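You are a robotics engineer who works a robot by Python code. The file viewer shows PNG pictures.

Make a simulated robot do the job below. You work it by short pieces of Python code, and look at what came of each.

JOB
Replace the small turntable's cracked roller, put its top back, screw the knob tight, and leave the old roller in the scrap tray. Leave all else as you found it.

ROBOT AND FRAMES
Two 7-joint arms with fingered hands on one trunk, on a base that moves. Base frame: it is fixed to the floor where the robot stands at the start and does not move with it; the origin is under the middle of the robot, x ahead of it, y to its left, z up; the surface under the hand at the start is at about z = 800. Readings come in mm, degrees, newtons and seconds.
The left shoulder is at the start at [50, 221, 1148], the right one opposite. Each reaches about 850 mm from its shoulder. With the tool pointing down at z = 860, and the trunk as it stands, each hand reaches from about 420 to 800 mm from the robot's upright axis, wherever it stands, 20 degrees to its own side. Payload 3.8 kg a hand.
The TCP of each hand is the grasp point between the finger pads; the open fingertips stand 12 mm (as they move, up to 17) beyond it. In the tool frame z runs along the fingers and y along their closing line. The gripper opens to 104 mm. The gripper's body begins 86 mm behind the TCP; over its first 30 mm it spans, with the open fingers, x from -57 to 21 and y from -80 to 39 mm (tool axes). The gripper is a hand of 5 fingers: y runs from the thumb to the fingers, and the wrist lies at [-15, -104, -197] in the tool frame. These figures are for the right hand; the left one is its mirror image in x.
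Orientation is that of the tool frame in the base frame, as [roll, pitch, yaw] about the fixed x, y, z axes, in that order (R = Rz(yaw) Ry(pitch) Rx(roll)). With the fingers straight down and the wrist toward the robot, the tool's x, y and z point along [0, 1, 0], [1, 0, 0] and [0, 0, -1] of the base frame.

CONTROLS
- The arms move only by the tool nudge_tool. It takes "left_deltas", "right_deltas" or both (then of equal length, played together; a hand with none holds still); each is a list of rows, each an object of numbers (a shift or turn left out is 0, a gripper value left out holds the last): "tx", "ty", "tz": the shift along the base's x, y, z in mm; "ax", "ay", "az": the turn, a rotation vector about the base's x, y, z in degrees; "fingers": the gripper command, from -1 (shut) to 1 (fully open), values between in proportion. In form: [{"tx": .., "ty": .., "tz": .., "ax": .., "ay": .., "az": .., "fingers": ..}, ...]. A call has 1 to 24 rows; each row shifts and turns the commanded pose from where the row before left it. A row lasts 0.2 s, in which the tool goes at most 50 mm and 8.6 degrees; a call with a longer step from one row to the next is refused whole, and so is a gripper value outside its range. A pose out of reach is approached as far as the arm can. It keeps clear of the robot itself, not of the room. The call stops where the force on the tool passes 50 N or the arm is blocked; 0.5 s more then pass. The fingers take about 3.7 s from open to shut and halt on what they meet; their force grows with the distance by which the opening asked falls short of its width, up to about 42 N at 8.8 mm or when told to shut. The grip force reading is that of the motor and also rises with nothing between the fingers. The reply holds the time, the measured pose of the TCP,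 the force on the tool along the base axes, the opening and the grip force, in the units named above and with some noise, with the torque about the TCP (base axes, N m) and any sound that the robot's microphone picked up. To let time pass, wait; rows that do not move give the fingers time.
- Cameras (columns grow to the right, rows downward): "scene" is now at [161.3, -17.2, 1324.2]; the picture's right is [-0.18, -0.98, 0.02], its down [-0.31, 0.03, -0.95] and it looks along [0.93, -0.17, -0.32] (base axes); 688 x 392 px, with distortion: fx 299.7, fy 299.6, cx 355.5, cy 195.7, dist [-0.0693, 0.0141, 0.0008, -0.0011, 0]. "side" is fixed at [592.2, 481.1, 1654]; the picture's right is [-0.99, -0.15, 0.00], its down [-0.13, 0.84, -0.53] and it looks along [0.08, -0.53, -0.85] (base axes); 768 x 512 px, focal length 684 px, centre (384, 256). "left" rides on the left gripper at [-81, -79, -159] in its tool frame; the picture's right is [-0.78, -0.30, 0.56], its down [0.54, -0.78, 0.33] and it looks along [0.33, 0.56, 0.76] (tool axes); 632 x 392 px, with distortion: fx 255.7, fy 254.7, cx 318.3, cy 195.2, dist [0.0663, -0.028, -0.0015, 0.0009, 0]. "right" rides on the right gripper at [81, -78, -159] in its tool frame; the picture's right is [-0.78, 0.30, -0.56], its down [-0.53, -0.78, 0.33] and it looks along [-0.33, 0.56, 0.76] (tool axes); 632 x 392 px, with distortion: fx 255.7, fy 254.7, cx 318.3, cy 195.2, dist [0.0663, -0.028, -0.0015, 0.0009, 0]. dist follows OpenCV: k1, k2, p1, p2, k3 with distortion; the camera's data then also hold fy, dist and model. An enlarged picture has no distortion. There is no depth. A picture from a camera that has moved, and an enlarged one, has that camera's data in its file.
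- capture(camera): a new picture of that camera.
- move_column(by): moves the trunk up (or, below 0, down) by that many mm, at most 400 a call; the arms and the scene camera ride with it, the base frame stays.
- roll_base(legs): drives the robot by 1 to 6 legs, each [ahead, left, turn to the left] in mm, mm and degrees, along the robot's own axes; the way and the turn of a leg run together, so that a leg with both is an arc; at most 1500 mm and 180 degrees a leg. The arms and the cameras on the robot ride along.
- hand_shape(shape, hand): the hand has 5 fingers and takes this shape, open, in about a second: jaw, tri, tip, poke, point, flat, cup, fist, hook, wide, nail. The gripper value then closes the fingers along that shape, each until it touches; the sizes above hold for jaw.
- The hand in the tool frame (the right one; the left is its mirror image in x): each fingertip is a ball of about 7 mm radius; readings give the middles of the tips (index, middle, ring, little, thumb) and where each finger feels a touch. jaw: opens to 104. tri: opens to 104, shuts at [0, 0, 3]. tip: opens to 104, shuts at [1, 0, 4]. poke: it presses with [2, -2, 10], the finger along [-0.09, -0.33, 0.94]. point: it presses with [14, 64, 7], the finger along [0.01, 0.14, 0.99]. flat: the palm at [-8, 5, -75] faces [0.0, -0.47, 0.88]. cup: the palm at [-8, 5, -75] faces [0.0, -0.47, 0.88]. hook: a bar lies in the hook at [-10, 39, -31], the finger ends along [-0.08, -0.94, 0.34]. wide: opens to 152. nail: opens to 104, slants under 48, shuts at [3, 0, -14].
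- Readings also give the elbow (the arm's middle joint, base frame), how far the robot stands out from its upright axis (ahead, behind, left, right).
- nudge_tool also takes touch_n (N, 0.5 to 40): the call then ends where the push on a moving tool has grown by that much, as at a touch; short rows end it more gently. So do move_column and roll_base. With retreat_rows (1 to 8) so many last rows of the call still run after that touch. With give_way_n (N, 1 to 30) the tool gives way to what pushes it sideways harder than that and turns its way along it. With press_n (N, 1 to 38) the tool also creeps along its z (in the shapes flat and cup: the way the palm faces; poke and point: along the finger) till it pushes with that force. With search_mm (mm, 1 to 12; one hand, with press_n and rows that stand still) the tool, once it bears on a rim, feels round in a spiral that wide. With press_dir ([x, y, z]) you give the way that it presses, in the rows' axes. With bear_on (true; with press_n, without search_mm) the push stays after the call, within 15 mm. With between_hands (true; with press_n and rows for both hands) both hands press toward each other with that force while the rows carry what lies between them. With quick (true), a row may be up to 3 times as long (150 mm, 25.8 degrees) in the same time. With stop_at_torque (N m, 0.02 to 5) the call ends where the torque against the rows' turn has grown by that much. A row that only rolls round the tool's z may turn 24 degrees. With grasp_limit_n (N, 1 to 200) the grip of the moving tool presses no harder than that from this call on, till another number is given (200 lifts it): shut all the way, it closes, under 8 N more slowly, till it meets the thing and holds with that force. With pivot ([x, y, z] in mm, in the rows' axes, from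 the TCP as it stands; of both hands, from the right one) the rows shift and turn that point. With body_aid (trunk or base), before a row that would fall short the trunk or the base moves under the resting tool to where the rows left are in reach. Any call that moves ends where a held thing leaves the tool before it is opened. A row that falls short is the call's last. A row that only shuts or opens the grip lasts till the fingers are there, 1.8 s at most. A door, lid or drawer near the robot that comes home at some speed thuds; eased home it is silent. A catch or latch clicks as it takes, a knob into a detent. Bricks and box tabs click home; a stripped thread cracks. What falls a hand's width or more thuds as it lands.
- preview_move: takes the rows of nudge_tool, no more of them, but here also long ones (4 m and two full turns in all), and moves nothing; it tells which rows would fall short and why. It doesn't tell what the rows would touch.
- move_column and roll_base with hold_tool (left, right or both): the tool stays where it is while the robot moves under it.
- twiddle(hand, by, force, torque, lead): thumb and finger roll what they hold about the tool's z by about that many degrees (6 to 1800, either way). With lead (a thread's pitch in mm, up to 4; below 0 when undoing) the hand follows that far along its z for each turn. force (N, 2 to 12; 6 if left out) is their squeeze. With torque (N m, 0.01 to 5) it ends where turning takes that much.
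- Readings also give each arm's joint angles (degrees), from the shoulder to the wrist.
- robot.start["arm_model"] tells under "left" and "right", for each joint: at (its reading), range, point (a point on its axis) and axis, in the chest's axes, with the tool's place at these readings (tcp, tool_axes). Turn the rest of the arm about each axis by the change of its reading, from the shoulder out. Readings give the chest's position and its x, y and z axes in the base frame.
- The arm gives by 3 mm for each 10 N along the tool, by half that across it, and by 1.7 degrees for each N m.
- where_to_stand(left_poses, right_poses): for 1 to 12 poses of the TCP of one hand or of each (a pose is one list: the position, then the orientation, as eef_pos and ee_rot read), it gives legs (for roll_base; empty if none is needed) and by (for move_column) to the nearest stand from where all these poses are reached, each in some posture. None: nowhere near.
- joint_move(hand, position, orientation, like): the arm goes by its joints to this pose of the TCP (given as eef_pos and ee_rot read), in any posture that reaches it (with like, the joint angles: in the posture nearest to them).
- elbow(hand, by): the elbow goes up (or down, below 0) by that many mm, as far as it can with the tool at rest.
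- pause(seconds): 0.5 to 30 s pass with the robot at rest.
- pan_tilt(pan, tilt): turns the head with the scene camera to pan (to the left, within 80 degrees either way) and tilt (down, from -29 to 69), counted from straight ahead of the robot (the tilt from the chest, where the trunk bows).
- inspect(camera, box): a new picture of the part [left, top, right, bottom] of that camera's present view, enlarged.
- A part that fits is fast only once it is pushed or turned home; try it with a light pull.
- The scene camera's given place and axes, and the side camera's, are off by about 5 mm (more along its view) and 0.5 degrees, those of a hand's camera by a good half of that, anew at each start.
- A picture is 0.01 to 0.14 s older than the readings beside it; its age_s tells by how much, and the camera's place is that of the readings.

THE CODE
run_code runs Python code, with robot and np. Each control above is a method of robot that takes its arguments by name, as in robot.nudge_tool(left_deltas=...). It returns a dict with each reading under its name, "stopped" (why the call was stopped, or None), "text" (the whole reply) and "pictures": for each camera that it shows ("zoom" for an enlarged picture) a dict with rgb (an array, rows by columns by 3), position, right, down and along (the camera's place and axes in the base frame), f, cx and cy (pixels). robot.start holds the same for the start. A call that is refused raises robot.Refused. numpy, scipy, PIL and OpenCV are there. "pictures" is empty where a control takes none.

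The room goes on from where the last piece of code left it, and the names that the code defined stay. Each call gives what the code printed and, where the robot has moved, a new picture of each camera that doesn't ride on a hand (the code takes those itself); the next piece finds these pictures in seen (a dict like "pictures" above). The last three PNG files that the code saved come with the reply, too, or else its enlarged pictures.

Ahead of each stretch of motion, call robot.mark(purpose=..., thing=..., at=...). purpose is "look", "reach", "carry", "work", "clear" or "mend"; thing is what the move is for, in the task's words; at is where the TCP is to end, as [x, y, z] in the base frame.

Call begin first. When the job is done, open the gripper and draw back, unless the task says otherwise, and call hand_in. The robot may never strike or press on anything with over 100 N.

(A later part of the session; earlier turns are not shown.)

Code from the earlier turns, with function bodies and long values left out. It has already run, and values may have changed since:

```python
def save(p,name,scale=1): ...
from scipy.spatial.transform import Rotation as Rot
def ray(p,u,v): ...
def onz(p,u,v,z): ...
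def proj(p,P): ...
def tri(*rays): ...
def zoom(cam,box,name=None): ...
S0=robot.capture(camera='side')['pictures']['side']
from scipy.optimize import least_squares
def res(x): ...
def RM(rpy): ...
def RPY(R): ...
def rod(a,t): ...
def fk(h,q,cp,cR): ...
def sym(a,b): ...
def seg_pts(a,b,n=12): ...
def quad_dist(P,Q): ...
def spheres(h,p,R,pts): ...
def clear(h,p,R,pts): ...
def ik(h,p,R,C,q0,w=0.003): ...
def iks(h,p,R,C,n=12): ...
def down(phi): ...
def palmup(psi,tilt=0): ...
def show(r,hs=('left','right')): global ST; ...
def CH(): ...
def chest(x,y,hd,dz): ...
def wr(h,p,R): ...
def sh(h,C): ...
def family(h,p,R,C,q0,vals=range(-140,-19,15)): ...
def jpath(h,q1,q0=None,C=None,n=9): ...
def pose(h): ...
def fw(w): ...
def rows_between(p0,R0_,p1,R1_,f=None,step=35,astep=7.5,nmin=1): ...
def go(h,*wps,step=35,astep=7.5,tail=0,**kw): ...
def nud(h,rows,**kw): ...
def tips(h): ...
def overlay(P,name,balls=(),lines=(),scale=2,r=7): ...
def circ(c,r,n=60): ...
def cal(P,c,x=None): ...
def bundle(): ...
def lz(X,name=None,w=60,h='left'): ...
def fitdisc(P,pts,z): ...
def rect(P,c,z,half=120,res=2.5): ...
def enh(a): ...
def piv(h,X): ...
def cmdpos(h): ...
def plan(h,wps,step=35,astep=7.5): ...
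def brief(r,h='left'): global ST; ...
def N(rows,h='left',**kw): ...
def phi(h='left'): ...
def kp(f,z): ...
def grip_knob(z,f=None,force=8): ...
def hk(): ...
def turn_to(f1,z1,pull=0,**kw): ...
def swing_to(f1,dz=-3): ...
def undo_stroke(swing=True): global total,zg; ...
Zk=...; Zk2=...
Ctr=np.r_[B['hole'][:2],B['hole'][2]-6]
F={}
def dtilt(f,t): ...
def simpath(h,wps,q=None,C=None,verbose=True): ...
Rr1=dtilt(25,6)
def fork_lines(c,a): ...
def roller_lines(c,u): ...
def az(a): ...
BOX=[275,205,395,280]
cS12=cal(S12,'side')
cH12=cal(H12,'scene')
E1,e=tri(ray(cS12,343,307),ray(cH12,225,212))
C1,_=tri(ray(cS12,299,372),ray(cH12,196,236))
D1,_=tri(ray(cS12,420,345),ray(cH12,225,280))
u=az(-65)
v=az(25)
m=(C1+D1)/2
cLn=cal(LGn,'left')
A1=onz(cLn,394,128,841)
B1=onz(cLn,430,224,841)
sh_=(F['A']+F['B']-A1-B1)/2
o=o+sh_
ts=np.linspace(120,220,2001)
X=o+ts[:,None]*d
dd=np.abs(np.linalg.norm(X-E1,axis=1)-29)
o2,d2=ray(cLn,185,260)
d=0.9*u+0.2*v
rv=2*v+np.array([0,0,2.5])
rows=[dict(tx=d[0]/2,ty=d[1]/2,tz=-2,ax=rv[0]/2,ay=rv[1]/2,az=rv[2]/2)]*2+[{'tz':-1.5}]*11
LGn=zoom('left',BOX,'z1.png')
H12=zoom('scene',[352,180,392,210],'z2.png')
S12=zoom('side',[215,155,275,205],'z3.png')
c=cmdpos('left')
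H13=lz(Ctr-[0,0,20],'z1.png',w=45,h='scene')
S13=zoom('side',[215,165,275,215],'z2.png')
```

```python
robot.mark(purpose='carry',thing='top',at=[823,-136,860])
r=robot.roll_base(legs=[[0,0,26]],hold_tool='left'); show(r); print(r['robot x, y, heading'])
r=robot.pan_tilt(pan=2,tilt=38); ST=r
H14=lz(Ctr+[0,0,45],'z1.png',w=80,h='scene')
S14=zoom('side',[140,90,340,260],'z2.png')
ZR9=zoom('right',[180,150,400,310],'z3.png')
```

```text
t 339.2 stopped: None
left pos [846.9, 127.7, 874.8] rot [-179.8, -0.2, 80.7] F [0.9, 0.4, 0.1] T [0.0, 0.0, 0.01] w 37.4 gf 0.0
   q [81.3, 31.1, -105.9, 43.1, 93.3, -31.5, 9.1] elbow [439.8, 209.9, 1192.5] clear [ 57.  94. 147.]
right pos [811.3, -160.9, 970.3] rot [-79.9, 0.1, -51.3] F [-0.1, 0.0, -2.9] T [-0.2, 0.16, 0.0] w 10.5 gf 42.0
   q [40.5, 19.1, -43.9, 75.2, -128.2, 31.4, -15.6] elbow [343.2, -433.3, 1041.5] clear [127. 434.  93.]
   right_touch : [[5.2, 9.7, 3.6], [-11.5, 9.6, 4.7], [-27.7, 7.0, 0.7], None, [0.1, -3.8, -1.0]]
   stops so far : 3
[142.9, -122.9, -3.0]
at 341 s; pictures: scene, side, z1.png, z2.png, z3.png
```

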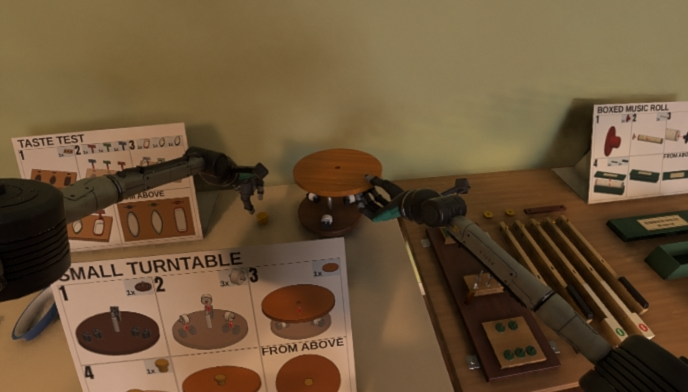

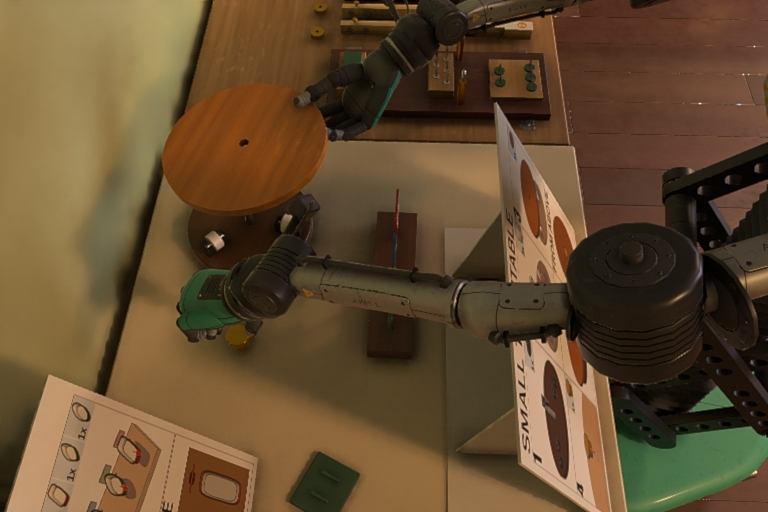

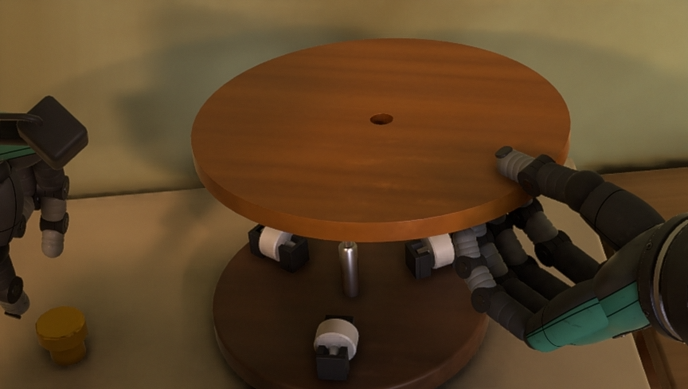

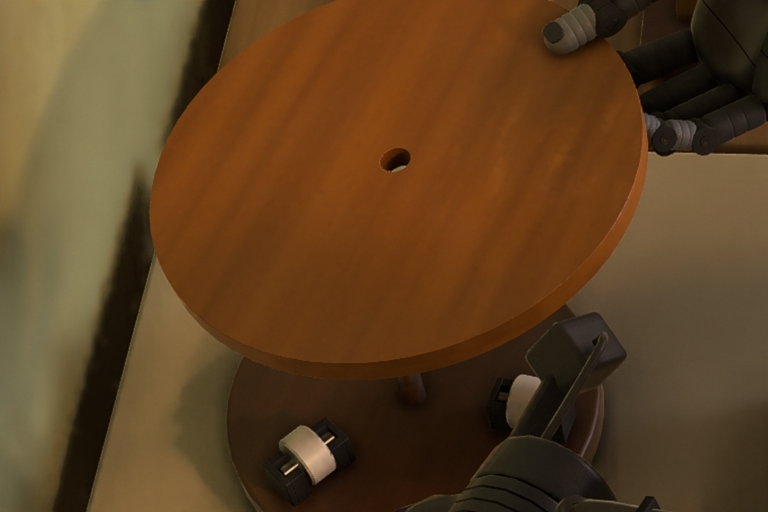

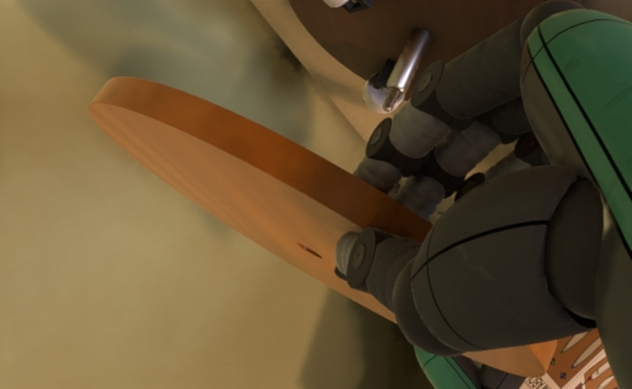

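```python
cH14=cal(H14,'scene'); cS14=cal(S14,'side'); cR9=cal(ZR9,'right')
HO,e=tri(ray(cH14,381.5,119),ray(cS14,395,160),ray(cR9,309.5,250)); print(HO,e)
pS=[(150,210),(160,160),(205,82),(270,28),(615,55),(638,100),(640,160),(600,240),(520,313),(430,352),(340,363),(250,347),(185,300)]
pH=[(191,137),(210,100),(280,59),(400,38),(490,52),(555,92),(570,125),(470,205),(375,222),(280,210),(215,178)]
def fitplane(obs,c0):
    def f(x):
        n=np.array([x[3],x[4],1.]); o=list((x[:3]-c0)*2)
        for P,pts in obs:
            for uv in pts:
                oo,d=ray(P,*uv); X=oo+d*((x[:3]-oo)@n)/(d@n); o.append(np.linalg.norm(X-x[:3])-x[5])
        return o
    s=least_squares(f,np.r_[c0,0,0,110]); n=np.array([s.x[3],s.x[4],1]); n/=np.linalg.norm(n); print(s.x[:3],s.x[5],np.round(s.fun,1)); return n
n=fitplane([(cS14,pS),(cH14,pH)],HO)
p,R=pose('right'); print('tilt deg',np.degrees(n[:2]),'along',np.degrees(n@az(38.7)),'across',np.degrees(n@az(38.7-90)))
HT=(HO-p)@R; NT=n@R; print(HT,np.round(NT,3).tolist())
print('stud',tri(ray(cR9,389,107),ray(cal(S13,'side'),368,356),ray(cal(H13,'scene'),336,110)))
```

```text
[871.4 -87.  967. ] [0.47955806428365166, 0.42838068730643886, 0.3720514576569595]
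[871.8 -87.1 966.8] 108.84120387938651 [ 0.7 -0.3 -0.5  0.5 -0.1  1.1  1.5 -1.   0.3  0.8 -0.5  0.2  0.4  0.1
  0.6 -0.2  0.8 -0.2 -1.4  0.9 -1.3 -1.7  1.2 -0.3  1.  -1.2 -1.4]
tilt deg [6.3 1.1] along 5.554011787333773 across 3.082868004889791
[-20.6  19.7  91.3] [0.052, -0.962, 0.27]
stud (array([881.3, -60.5, 875.1]), [1.015953822210747, 0.264343601464562, 0.7711829930308893])
at 341 s; pictures: none, as the robot has not moved
```

```python
STUD=np.array([881.3,-60.8,875.])
Rd=Rot.from_rotvec(-3*az(40),degrees=True).as_matrix()@palmup(40,-10.5)
HB=HT-9*NT
pt=STUD+[0,0,14]-Rd@HB; print(pt)
r=go('right',(pt+[0,0,25],Rd,None,14),(pt,Rd,None,8))
H15=lz(STUD+[0,0,10],'z1.png',w=30,h='scene')
S15=zoom('side',[212,170,272,210],'z2.png')
ZR10=zoom('right',[180,150,400,310],'z3.png')
```

```text
[ 823.5 -135.9  901.7]
t 342.6 stopped: None
right pos [823.9, -135.0, 900.4] rot [-79.6, -2.9, -49.9] F [0.5, 0.5, -2.6] T [-0.21, 0.18, -0.02] w 10.5 gf 41.8
   q [43.4, 11.7, -49.9, 56.3, -114.3, 19.9, -35.0] elbow [356.9, -394.0, 1045.0] clear [134. 400.  72.]
   right_touch : [[5.6, 9.5, 3.3], [-11.3, 9.1, 5.1], [-27.8, 7.2, 0.8], None, [-0.3, -3.8, -0.1]]
   right joints allow a turn about the tool's z of : [40.0, 0.0]
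   stops so far : 3
at 343 s; pictures: scene, side, z1.png, z2.png, z3.png
```

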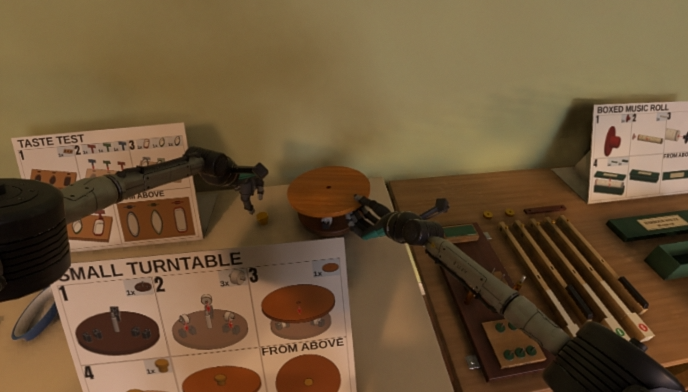

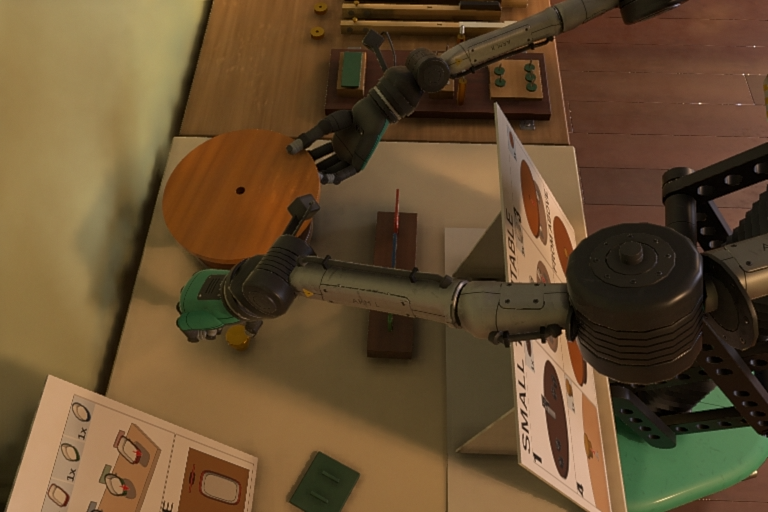

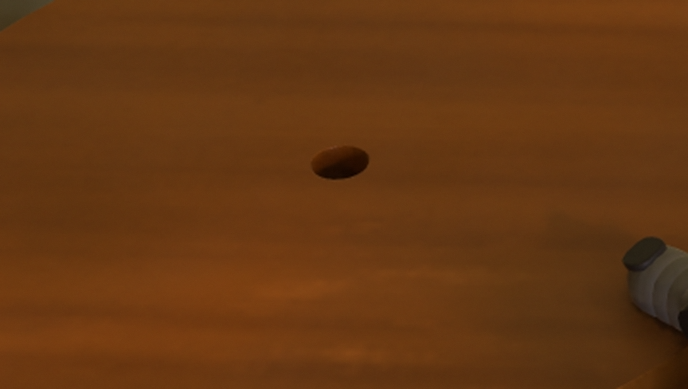

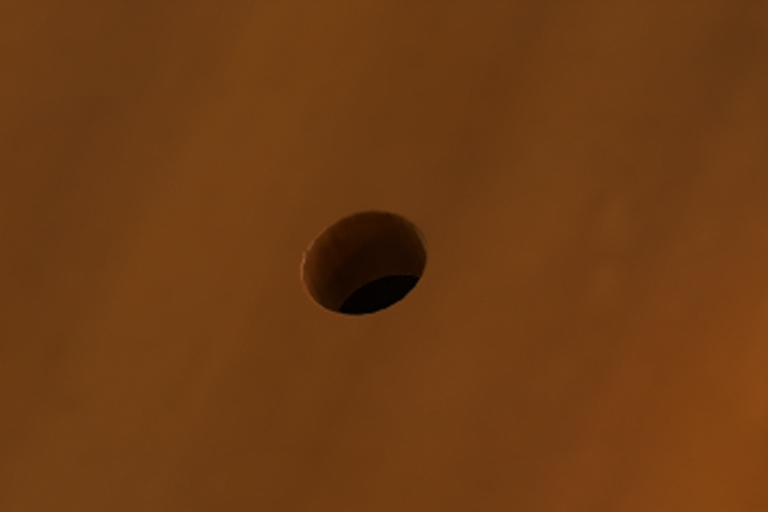

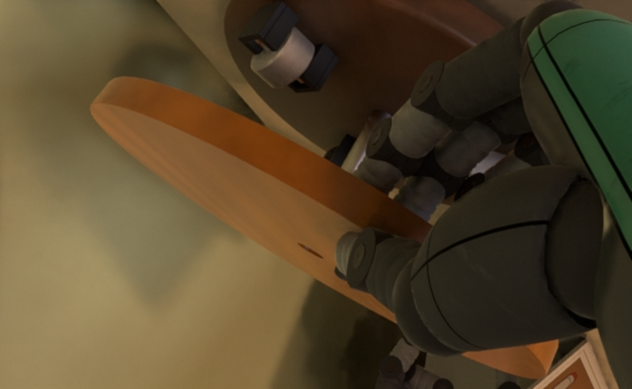

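```python
HO,e=tri(ray(cal(H15,'scene'),340,162.5),ray(cal(S15,'side'),364,262.5),ray(cal(ZR10,'right'),310,250.5)); print(HO,e)
p,R=pose('right'); hb=HO-9*(R@NT); d=STUD-hb; print(d)
if np.hypot(*d[:2])<4:
    r=nud('right',[{'tx':d[0]/2,'ty':d[1]/2,'tz':-3}]*2+[{'tz':-2.5}]*6,touch_n=1.8)
H15=lz(STUD,'z1.png',w=30,h='scene')
S15=zoom('side',[215,180,275,220],'z2.png')
ZR10=zoom('right',[180,150,400,310],'z3.png')
```

```text
[881.6 -60.3 896.6] [0.30669482054702935, 0.32325419506003383, 0.6050699876001666]
[  0.4   0.  -12.6]
t 344.6 stopped: None
right pos [825.2, -136.0, 880.3] rot [-79.5, -2.9, -49.9] F [0.2, 0.0, -2.8] T [-0.2, 0.15, -0.03] w 10.5 gf 42.0
   q [43.4, 9.8, -50.3, 51.0, -105.4, 17.7, -45.1] elbow [359.0, -385.5, 1045.3] clear [141. 397.  71.]
   right_touch : [[4.9, 10.6, 2.9], [-11.3, 9.2, 3.8], [-28.4, 6.2, 0.8], None, [-0.8, -3.9, -0.2]]
   right joints allow a turn about the tool's z of : [30.0, 0.0]
   stops so far : 3
at 345 s; pictures: scene, side, z1.png, z2.png, z3.png
```

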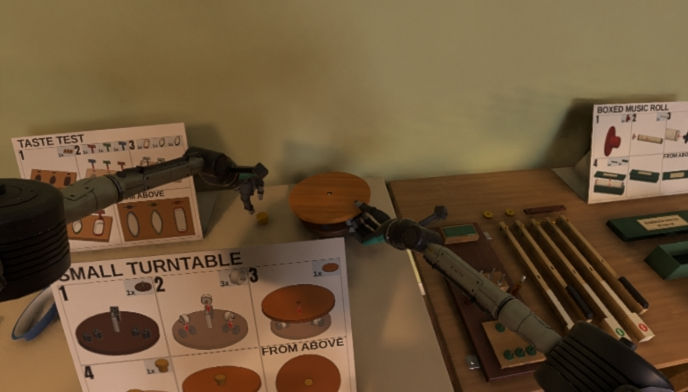

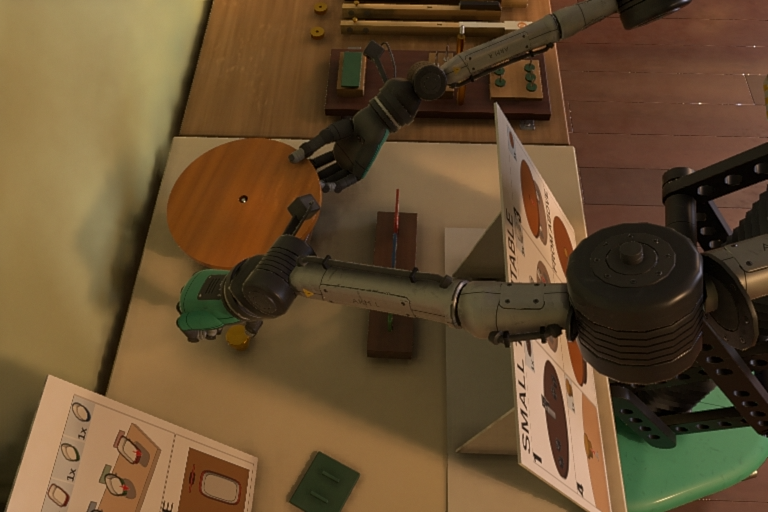

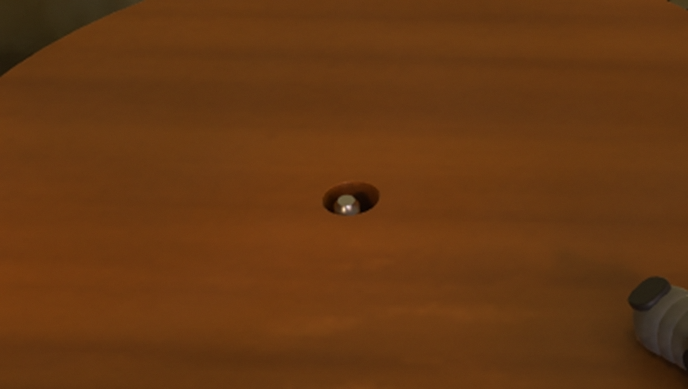

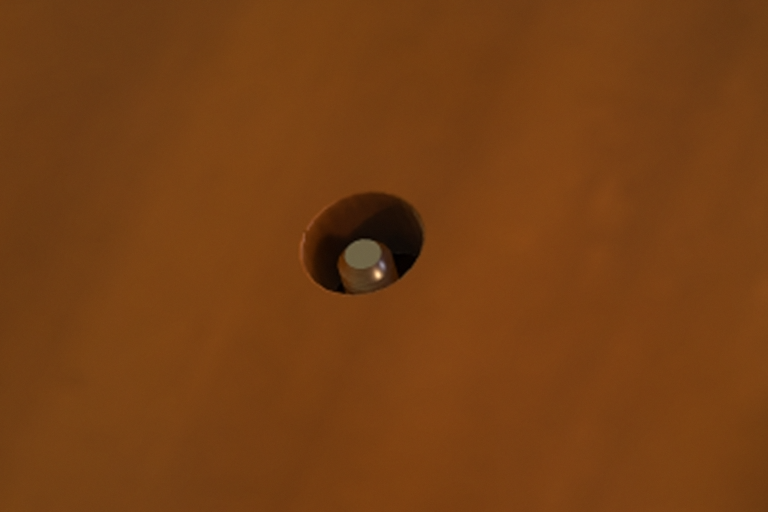

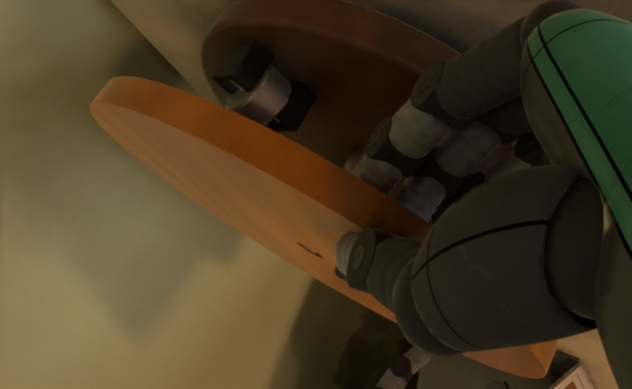

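```python
c=cmdpos('right'); print(c)
r=go('right',(c+[-0.2,0.4,-12],Rd,None,2),(c+[-0.6,0,-20.5],palmup(40,-7),None,1.7),touch_n=6.5)
print(r['right_fingertips'],cmdpos('right'))
H15=lz(Ctr,'z1.png',w=65,h='scene')
S15=zoom('side',[215,180,275,220],'z2.png')
ZR10=zoom('right',[180,150,400,310],'z3.png')
```

```text
[ 824.  -135.6  880.9]
t 347.5 stopped: None
right pos [823.0, -136.6, 861.8] rot [-82.6, -0.5, -50.3] F [-0.2, -0.5, -0.9] T [-0.14, -0.02, -0.02] w 9.9 gf 42.3
   q [44.6, 8.3, -51.2, 47.2, -104.7, 19.3, -43.5] elbow [364.5, -377.7, 1048.0] clear [140. 395.  70.]
   right_touch : [[5.3, 10.6, 2.8], [-11.2, 8.9, 3.4], [-27.7, 8.0, 0.5], None, [-0.7, -3.7, 2.6]]
   right joints allow a turn about the tool's z of : [30.0, 0.0]
   stops so far : 3
[[4.7, 13.2, 2.5], [-11.0, 13.3, 2.0], [-27.7, 12.3, -0.2], [-42.0, 12.6, -13.3], [-0.6, -7.3, 2.4]] [ 823.2 -135.6  861. ]
at 348 s; pictures: scene, side, z1.png, z2.png, z3.png
```

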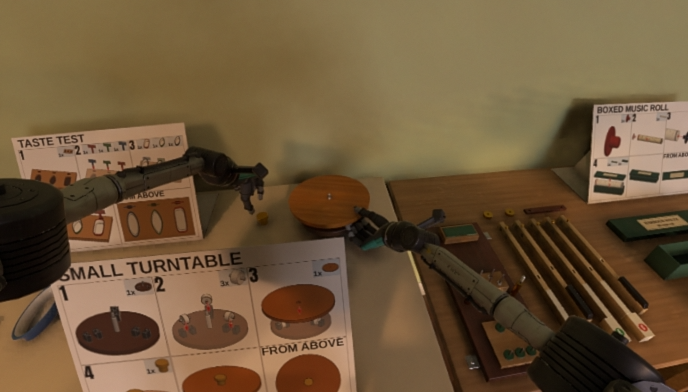

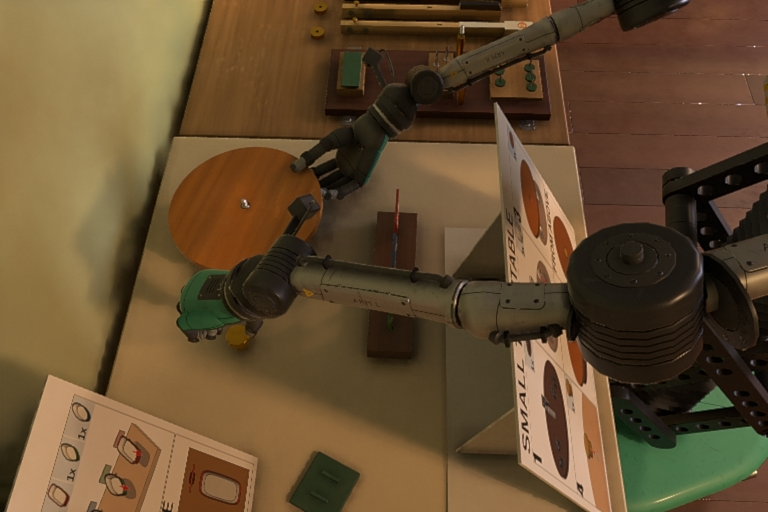

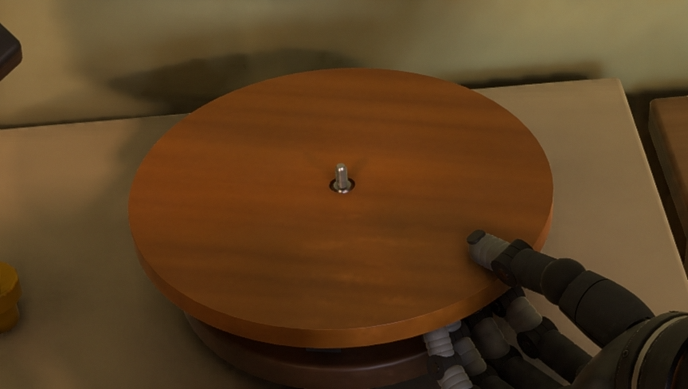

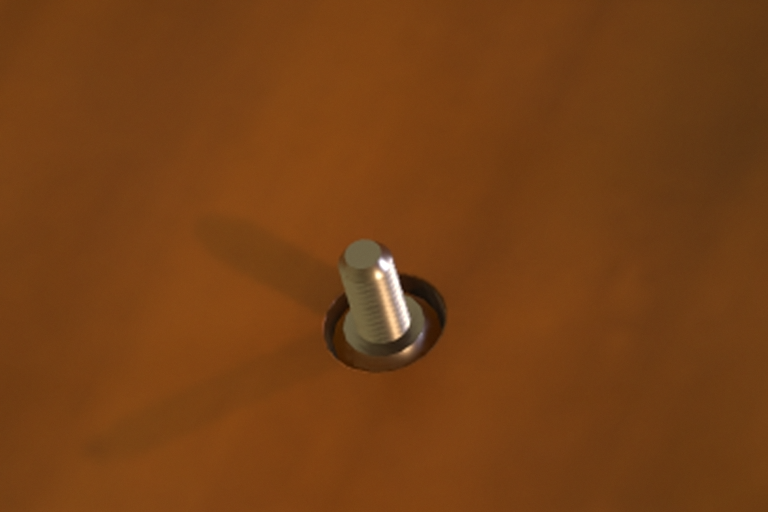

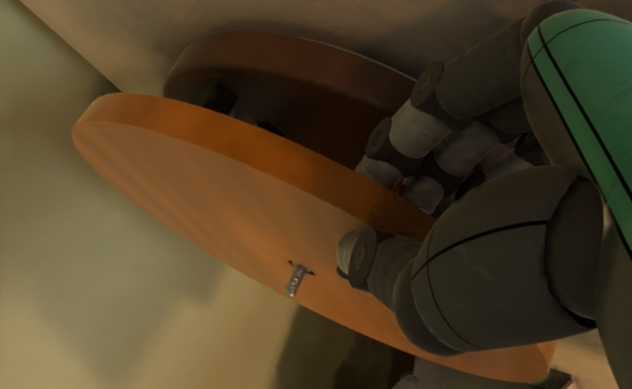

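```python
robot.mark(purpose='clear',thing='top',at=[720,-240,980])
r=nud('right',[{'tz':-0.8,'fingers':fw(22)},{'fingers':fw(22)}]); print(r['right_fingertips'])
c=cmdpos('right')
r=go('right',(c-42*az(46),None,None,5),touch_n=4)
if r['stopped'] is None:
    c=cmdpos('right')
    r=go('right',(c-20*az(46)+[0,0,25],palmup(40,0),None,16),([720,-240,980],palmup(40,5),None,28))
H15=lz(Ctr,'z1.png',w=65,h='scene')
S15=zoom('side',[215,180,275,220],'z2.png')
```

```text
t 349.3 stopped: None
right pos [823.7, -136.9, 862.4] rot [-82.9, -0.1, -50.3] F [-1.5, -0.5, 1.9] T [0.02, 0.07, 0.01] w 24.6 gf 0.0
   q [44.8, 8.3, -51.2, 46.9, -104.5, 19.9, -43.4] elbow [365.4, -377.9, 1048.8] clear [138. 394.  68.]
   right_touch : [[5.9, 11.9, 5.5], [-11.0, 40.5, 0.0], None, None, None]
   right joints allow a turn about the tool's z of : [30.0, 0.0]
   stops so far : 3
[[5.6, 18.6, 4.0], [-10.6, 21.5, 4.2], [-28.7, 18.9, 0.2], [-41.2, 21.8, -12.7], [-1.1, -18.9, 3.0]]
t 351.6 stopped: None
right pos [794.1, -166.4, 860.2] rot [-83.0, -0.1, -50.3] F [0.2, 0.8, 0.0] T [0.0, 0.0, 0.01] w 25.6 gf 0.3
   q [39.2, 17.3, -51.5, 60.8, -111.8, 20.5, -33.6] elbow [336.8, -422.7, 1033.4] clear [147. 425.  73.]
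   right joints allow a turn about the tool's z of : [40.0, 0.0]
   stops so far : 3
t 354.5 stopped: None
right pos [720.6, -239.3, 978.5] rot [-94.8, 0.0, -49.7] F [0.1, -0.2, 0.5] T [0.02, 0.04, 0.01] w 24.5 gf 0.1
   q [36.4, 41.2, -43.9, 101.8, -125.6, 50.4, -3.2] elbow [297.2, -532.2, 1071.7] clear [150. 536. 147.]
   right joints allow a turn about the tool's z of : [260.0, -30.0]
   stops so far : 3
at 355 s; pictures: scene, side, z1.png, z2.png
```

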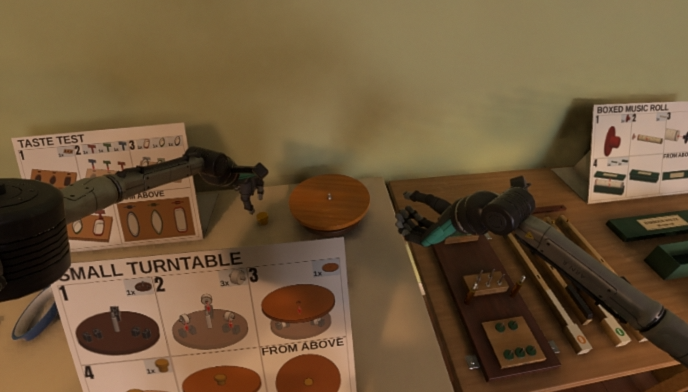

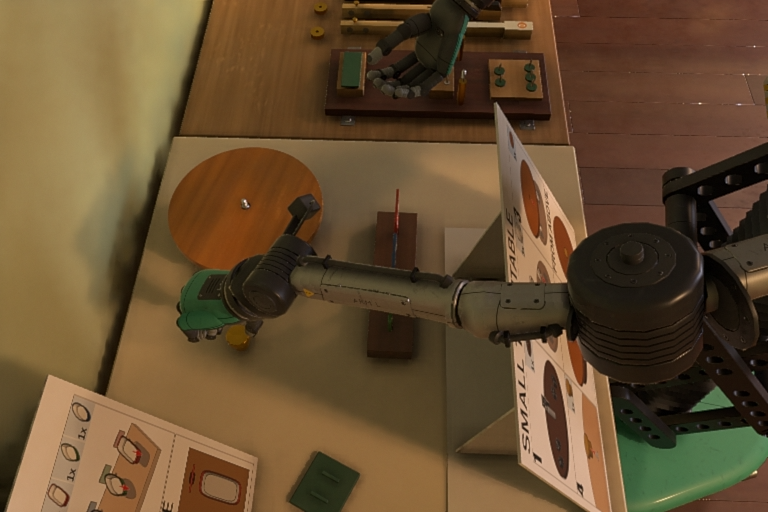

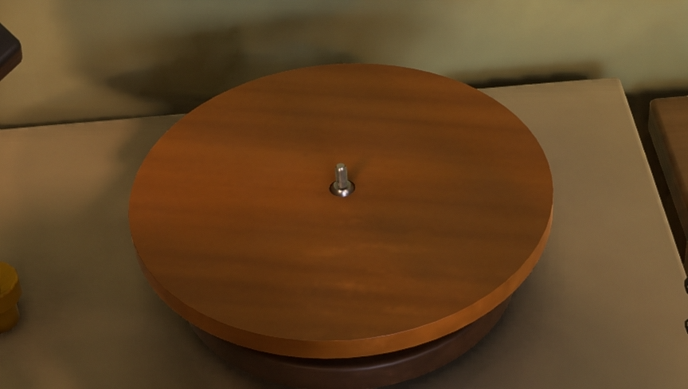

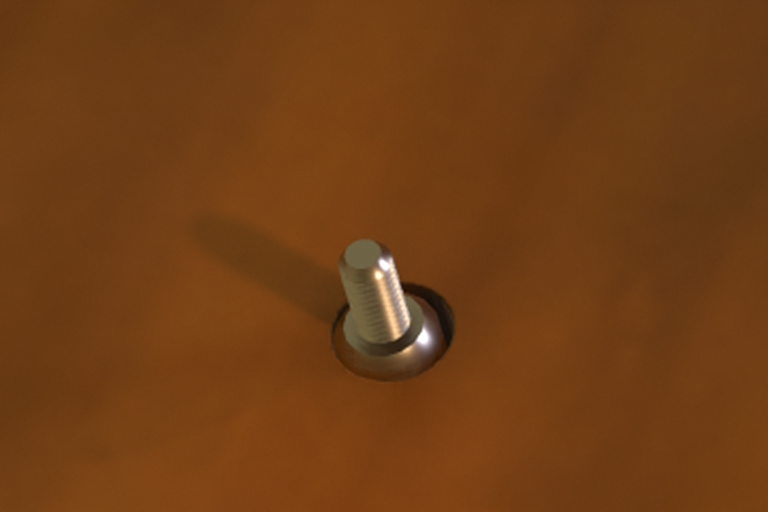

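```python
Sp=zoom('side',[430,15,500,115],'z1.png'); Hp=zoom('scene',[445,255,535,310],'z2.png')
print(tri(ray(cal(S0,'side'),463.5,71),ray(cal(seen['scene'],'scene'),466,281)))
print(tri(ray(cal(S0,'side'),462,27),ray(cal(seen['scene'],'scene'),520,275)))
```

```text
(array([ 597.6, -348.7,  885.3]), [3.303972216661871, 3.3039722166622])
(array([ 611.7, -468.2,  874.9]), [0.33443456772720576, 0.33443456772734054])
at 355 s; pictures: z1.png, z2.png
```

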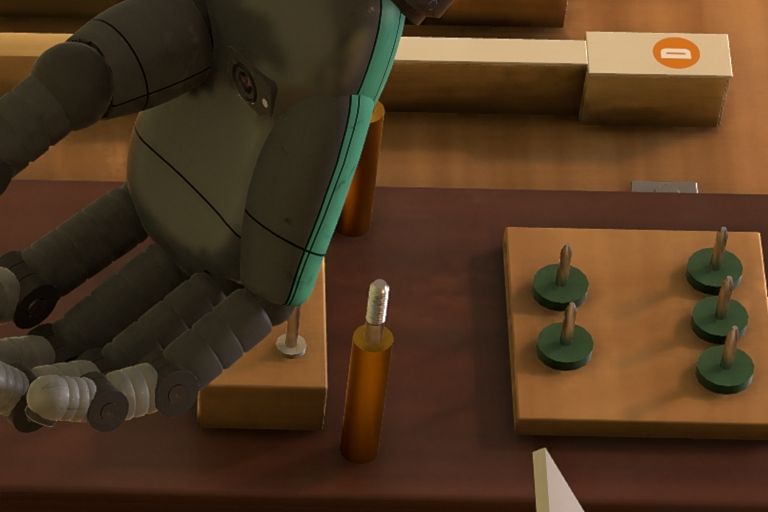

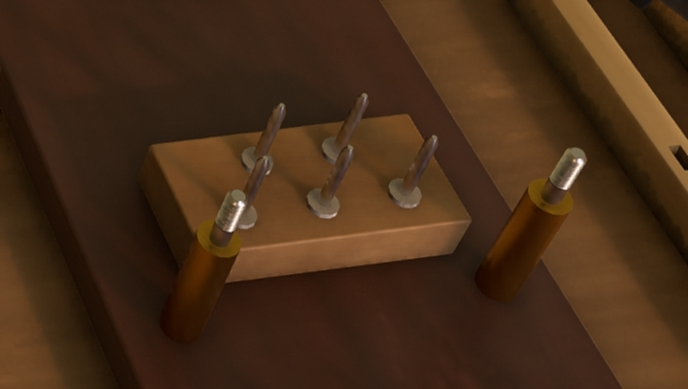

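```python
robot.mark(purpose='reach',thing='knob',at=[849,124,827])
r=robot.roll_base(legs=[[0,0,-26.5]],hold_tool='left'); show(r,['left']); print(r['robot x, y, heading'],sh('left',CH()))
r=robot.pan_tilt(pan=22,tilt=38)
r=robot.hand_shape(shape='tri',hand='left'); ST=r
KN0=np.array([848,124,828.])
Lk=lz(KN0,'z1.png',w=60); Hk=lz(KN0,'z2.png',w=30,h='scene'); Hs=lz(STUD,'z3.png',w=30,h='scene')
```

```text
t 358.9 stopped: None
left pos [846.9, 130.1, 876.4] rot [179.9, -0.2, 80.8] F [-0.4, 0.5, -1.3] T [-0.01, 0.01, -0.01] w 37.4 gf 0.1
   q [85.3, 80.3, -112.3, 79.3, 69.7, -27.3, 37.0] elbow [479.5, 262.8, 1229.9] clear [ 91.  92. 146.]
   stops so far : 3
[139.5, -124.5, -29.5] [ 273.5   56.7 1252.5]
at 361 s; pictures: scene, side, z1.png, z2.png, z3.png
```

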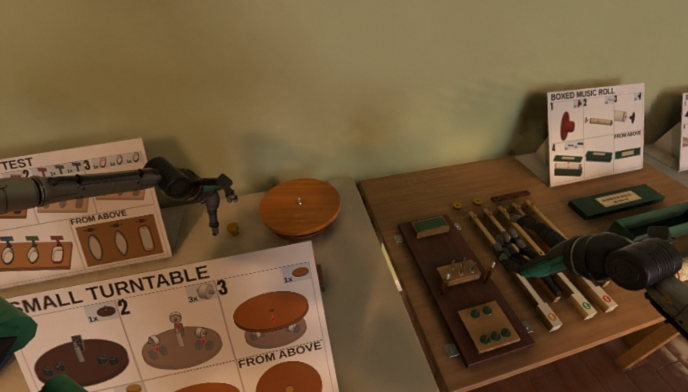

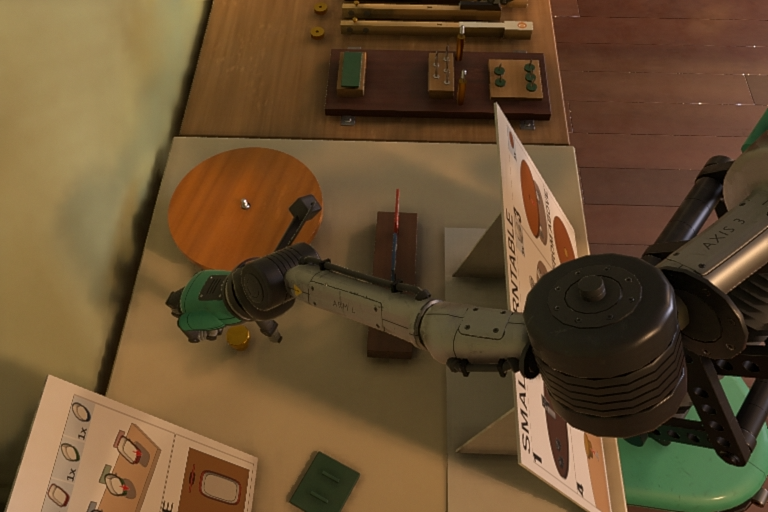

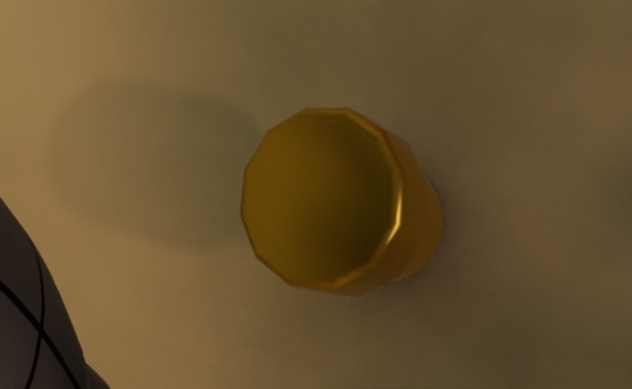

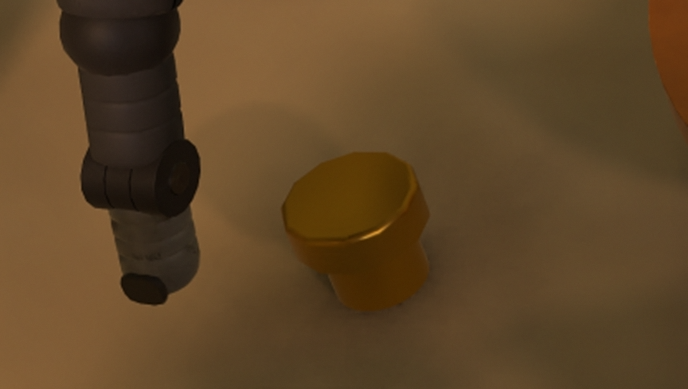

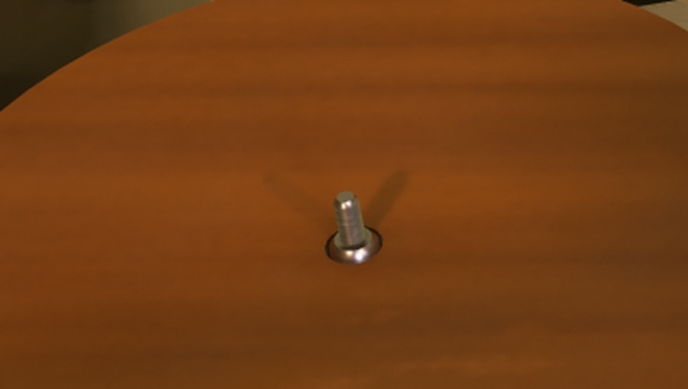

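```python
KN0,e=tri(ray(cal(Lk,'left'),321.5,198),ray(cal(Hk,'scene'),349,197),ray(cal(Zk,'left'),317.5,196),ray(cal(Zk2,'left'),321,197)); print(KN0,e)
STUD,e=tri(ray(cal(Hs,'scene'),345,196),ray(cal(S15,'side'),363,254)); print(STUD,e)
Rk=down(10); pg=np.r_[KN0[:2],827.0]-Rk@[0,-1.5,0]
r=go('left',(pg+[0,0,20],Rk,fw(42),3.5),(pg,Rk,None,4))
p,R=pose('left'); print((KN0-p)@R)
```

```text
[849.1 124.3 827.7] [1.314588888199651, 0.32996720779455146, 0.6097062386473688, 0.5220359821398642]
[881.7 -60.3 875.6] [0.19690015638544203, 0.19690015638548702]
t 364.4 stopped: None
left pos [850.0, 125.6, 826.8] rot [-179.9, 0.0, 100.2] F [0.4, -0.1, -0.7] T [-0.01, 0.02, -0.01] w 41.5 gf 0.0
   q [77.7, 72.5, -111.0, 75.7, 49.3, -34.4, 75.9] elbow [499.1, 240.6, 1211.9] clear [ 73.  91. 111.]
   left joints allow a turn about the tool's z of : [20.0, -80.0]
   stops so far : 3
[-1.2 -1.2 -0.9]
at 364 s; pictures: scene, side
```

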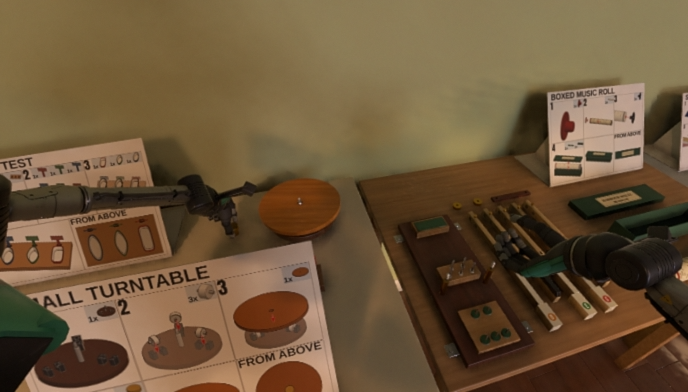

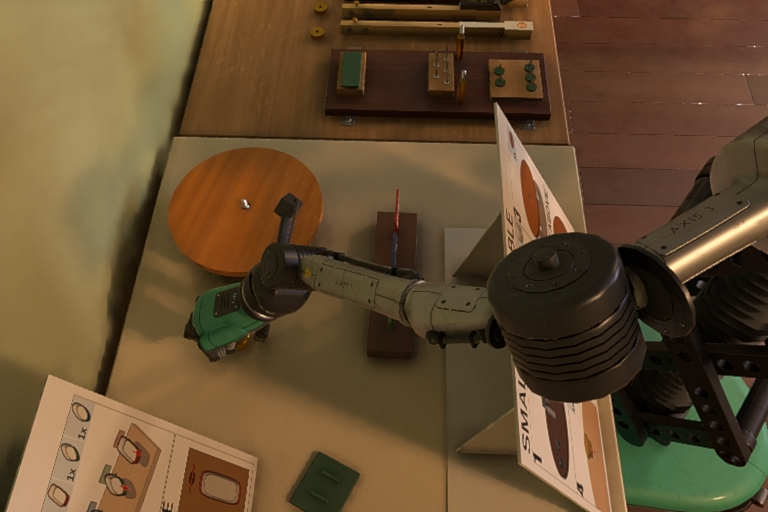

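```python
r=nud('left',[{'ty':-0.8,'fingers':-1},{'fingers':-1},{},{}],grasp_limit_n=8)
t=r.get('left_touch')
if t and t[0] and t[1] and t[4]:
    K=np.array([881.6,-60.5,895.])
    robot.mark(purpose='carry',thing='knob',at=[882,-60,893])
    c=cmdpos('left')
    r=go('left',(c+[0,0,20],None,None,10),(c+[3,-12,80],down(20),None,22),([873,-10,922],down(42),None,28),(kp(50,920),down(50),None,20),(kp(50,908),down(50),None,5))
Lk=lz(pose('left')[0]-[0,0,15],'z1.png',w=60); Hk=lz(STUD+[0,0,12],'z2.png',w=30,h='scene'); Sk=zoom('side',[210,172,280,218],'z3.png')
```

```text
t 366.5 stopped: None
left pos [847.8, 124.8, 826.1] rot [-179.9, 0.0, 100.2] F [0.7, -0.2, -0.5] T [0.01, -0.02, 0.02] w 24.5 gf 6.9
   q [77.7, 72.4, -111.0, 75.7, 49.1, -34.4, 76.0] elbow [499.1, 237.0, 1211.4] clear [ 73.  92. 111.]
   left_mean force : [-0.31, -0.01, -0.06]
   left_touch : [[-6.0, 15.0, 3.7], [5.5, 15.0, 3.9], None, None, [-0.7, -14.0, 4.1]]
   right_mean force : [0.11, -0.29, -0.12]
   left joints allow a turn about the tool's z of : [20.0, -80.0]
   stops so far : 3
t 370.1 stopped: None
left pos [883.0, -59.6, 908.6] rot [179.8, 0.0, 139.7] F [-0.1, 0.6, -1.0] T [-0.02, 0.01, 0.05] w 24.3 gf 7.7
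   q [84.0, 37.4, -103.0, 53.4, 57.5, -77.9, 105.4] elbow [562.6, 73.5, 1208.8] clear [ 89. 285. 178.]
   left_touch : [[-7.2, 15.7, 4.2], [6.4, 15.1, 4.5], None, None, [0.0, -15.2, 3.7]]
   left joints allow a turn about the tool's z of : [80.0, -20.0]
   stops so far : 3
at 370 s; pictures: scene, side, z1.png, z2.png, z3.png
```

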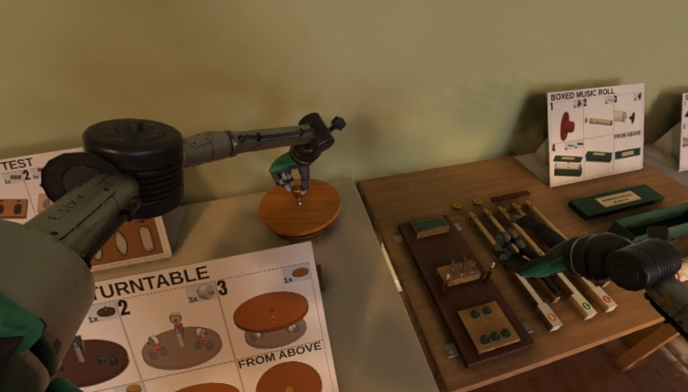

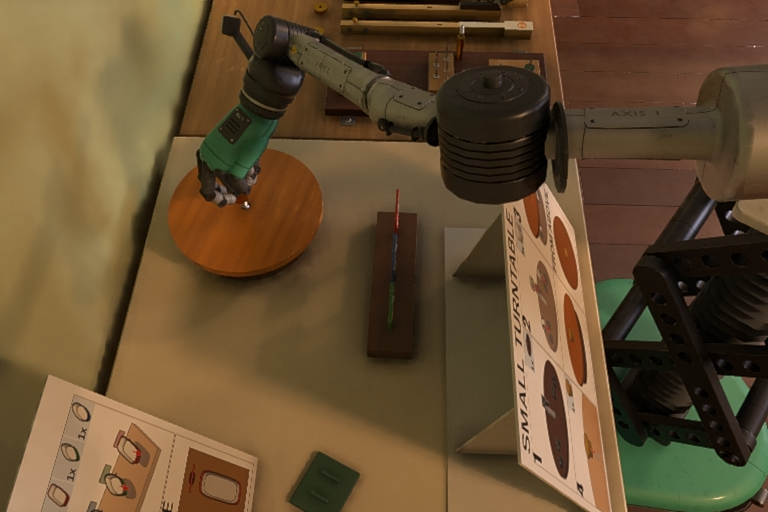

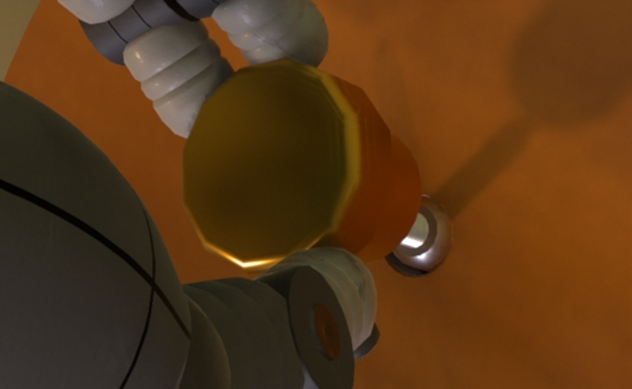

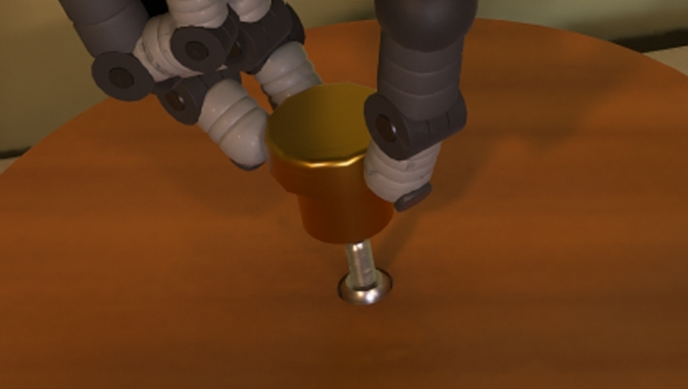

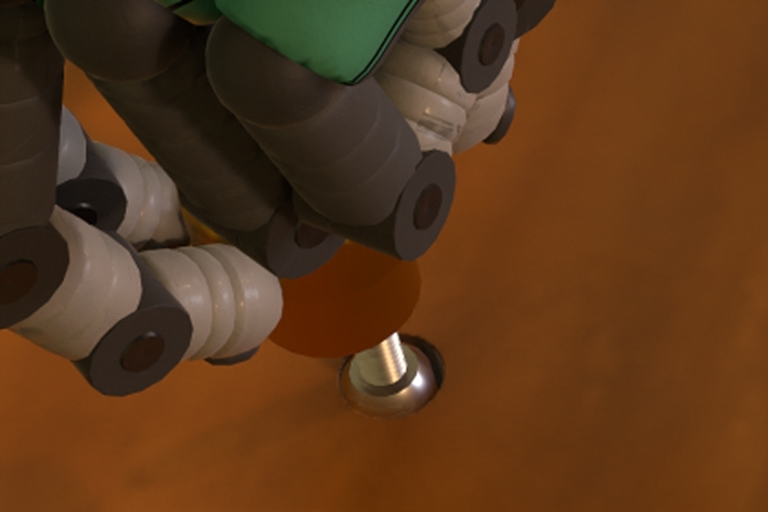

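```python
SH=np.array([881.7,-60.4,862.])
def anchored(P,c,uv,X):
    Q=cal(P,c); o,d=ray(Q,*uv); Q['position']=Q['position']+(X-(o+d*((X-o)@d))); return Q
aH=anchored(Hk,'scene',(364.5,280),SH); aS=anchored(Sk,'side',(385,370),SH); aL=anchored(Lk,'left',(415,229),SH)
obs=[(aH,[(303,228),(315,239),(342,243),(370,237),(388,222)]),(aS,[(272,343),(300,355),(330,358),(370,348),(405,322),(420,287)]),(aL,[(417,163),(421,195),(413,226),(395,248),(372,261)])]
s=least_squares(lambda x:[np.hypot(*(onz(P,*uv,x[2])[:2]-x[:2]))-x[3] for P,pts in obs for uv in pts]+[(x[3]-11)*.5,(x[2]-881.5)*.3],[882,-60,881,11]); print(s.x,s.fun)
KB=s.x[:3]; print('top',tri(ray(aL,271,163),ray(aH,326,124)))
```

```text
[884.5 -58.9 881.2  11.1] [ 0.   0.2 -0.1  0.1 -0.2  0.1 -0.   0.  -0.1 -0.1 -0.2 -0.1 -0.1  0.1
  0.1  0.2  0.1 -0.1]
top (array([884.4, -58.5, 908.5]), [0.7093320567035851, 0.7093320567035573])
at 370 s; pictures: none, as the robot has not moved
```

```python
d=SH-KB
r=nud('left',[{'tx':d[0]/2,'ty':d[1]/2,'tz':-1}]*2+[{'tz':-1.5}]*11,touch_n=2.5)
print(cmdpos('left'))
Lk=lz(pose('left')[0]-[0,0,15],'z1.png',w=60); Hk=lz(STUD+[0,0,12],'z2.png',w=30,h='scene'); Sk=zoom('side',[210,172,280,218],'z3.png')
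```

```text
t 373.3 stopped: stopped in row 13 (left hand): the force on the tool changed by as much as was asked; the commanded pose now lies on the row's line, as far along as the tool got
left pos [880.6, -61.0, 894.3] rot [179.8, 0.0, 139.6] F [-0.5, -1.0, -2.2] T [-0.02, 0.01, -0.03] w 24.8 gf 8.3
   q [82.3, 36.7, -102.7, 52.5, 56.9, -76.9, 106.2] elbow [563.2, 65.9, 1200.3] clear [ 81. 284. 168.]
   left_touch : [[-7.1, 16.3, 3.7], [6.1, 15.2, 3.9], None, None, [0.9, -13.7, 3.4]]
   left joints allow a turn about the tool's z of : [80.0, -20.0]
   stops so far : 3
   stopped in row 13 (left hand) : the force on the tool changed by as much as was asked; the commanded pose now lies on the row's line, as far along as the tool got
[879.9 -61.1 892.8]
at 373 s; pictures: scene, side, z1.png, z2.png, z3.png
```

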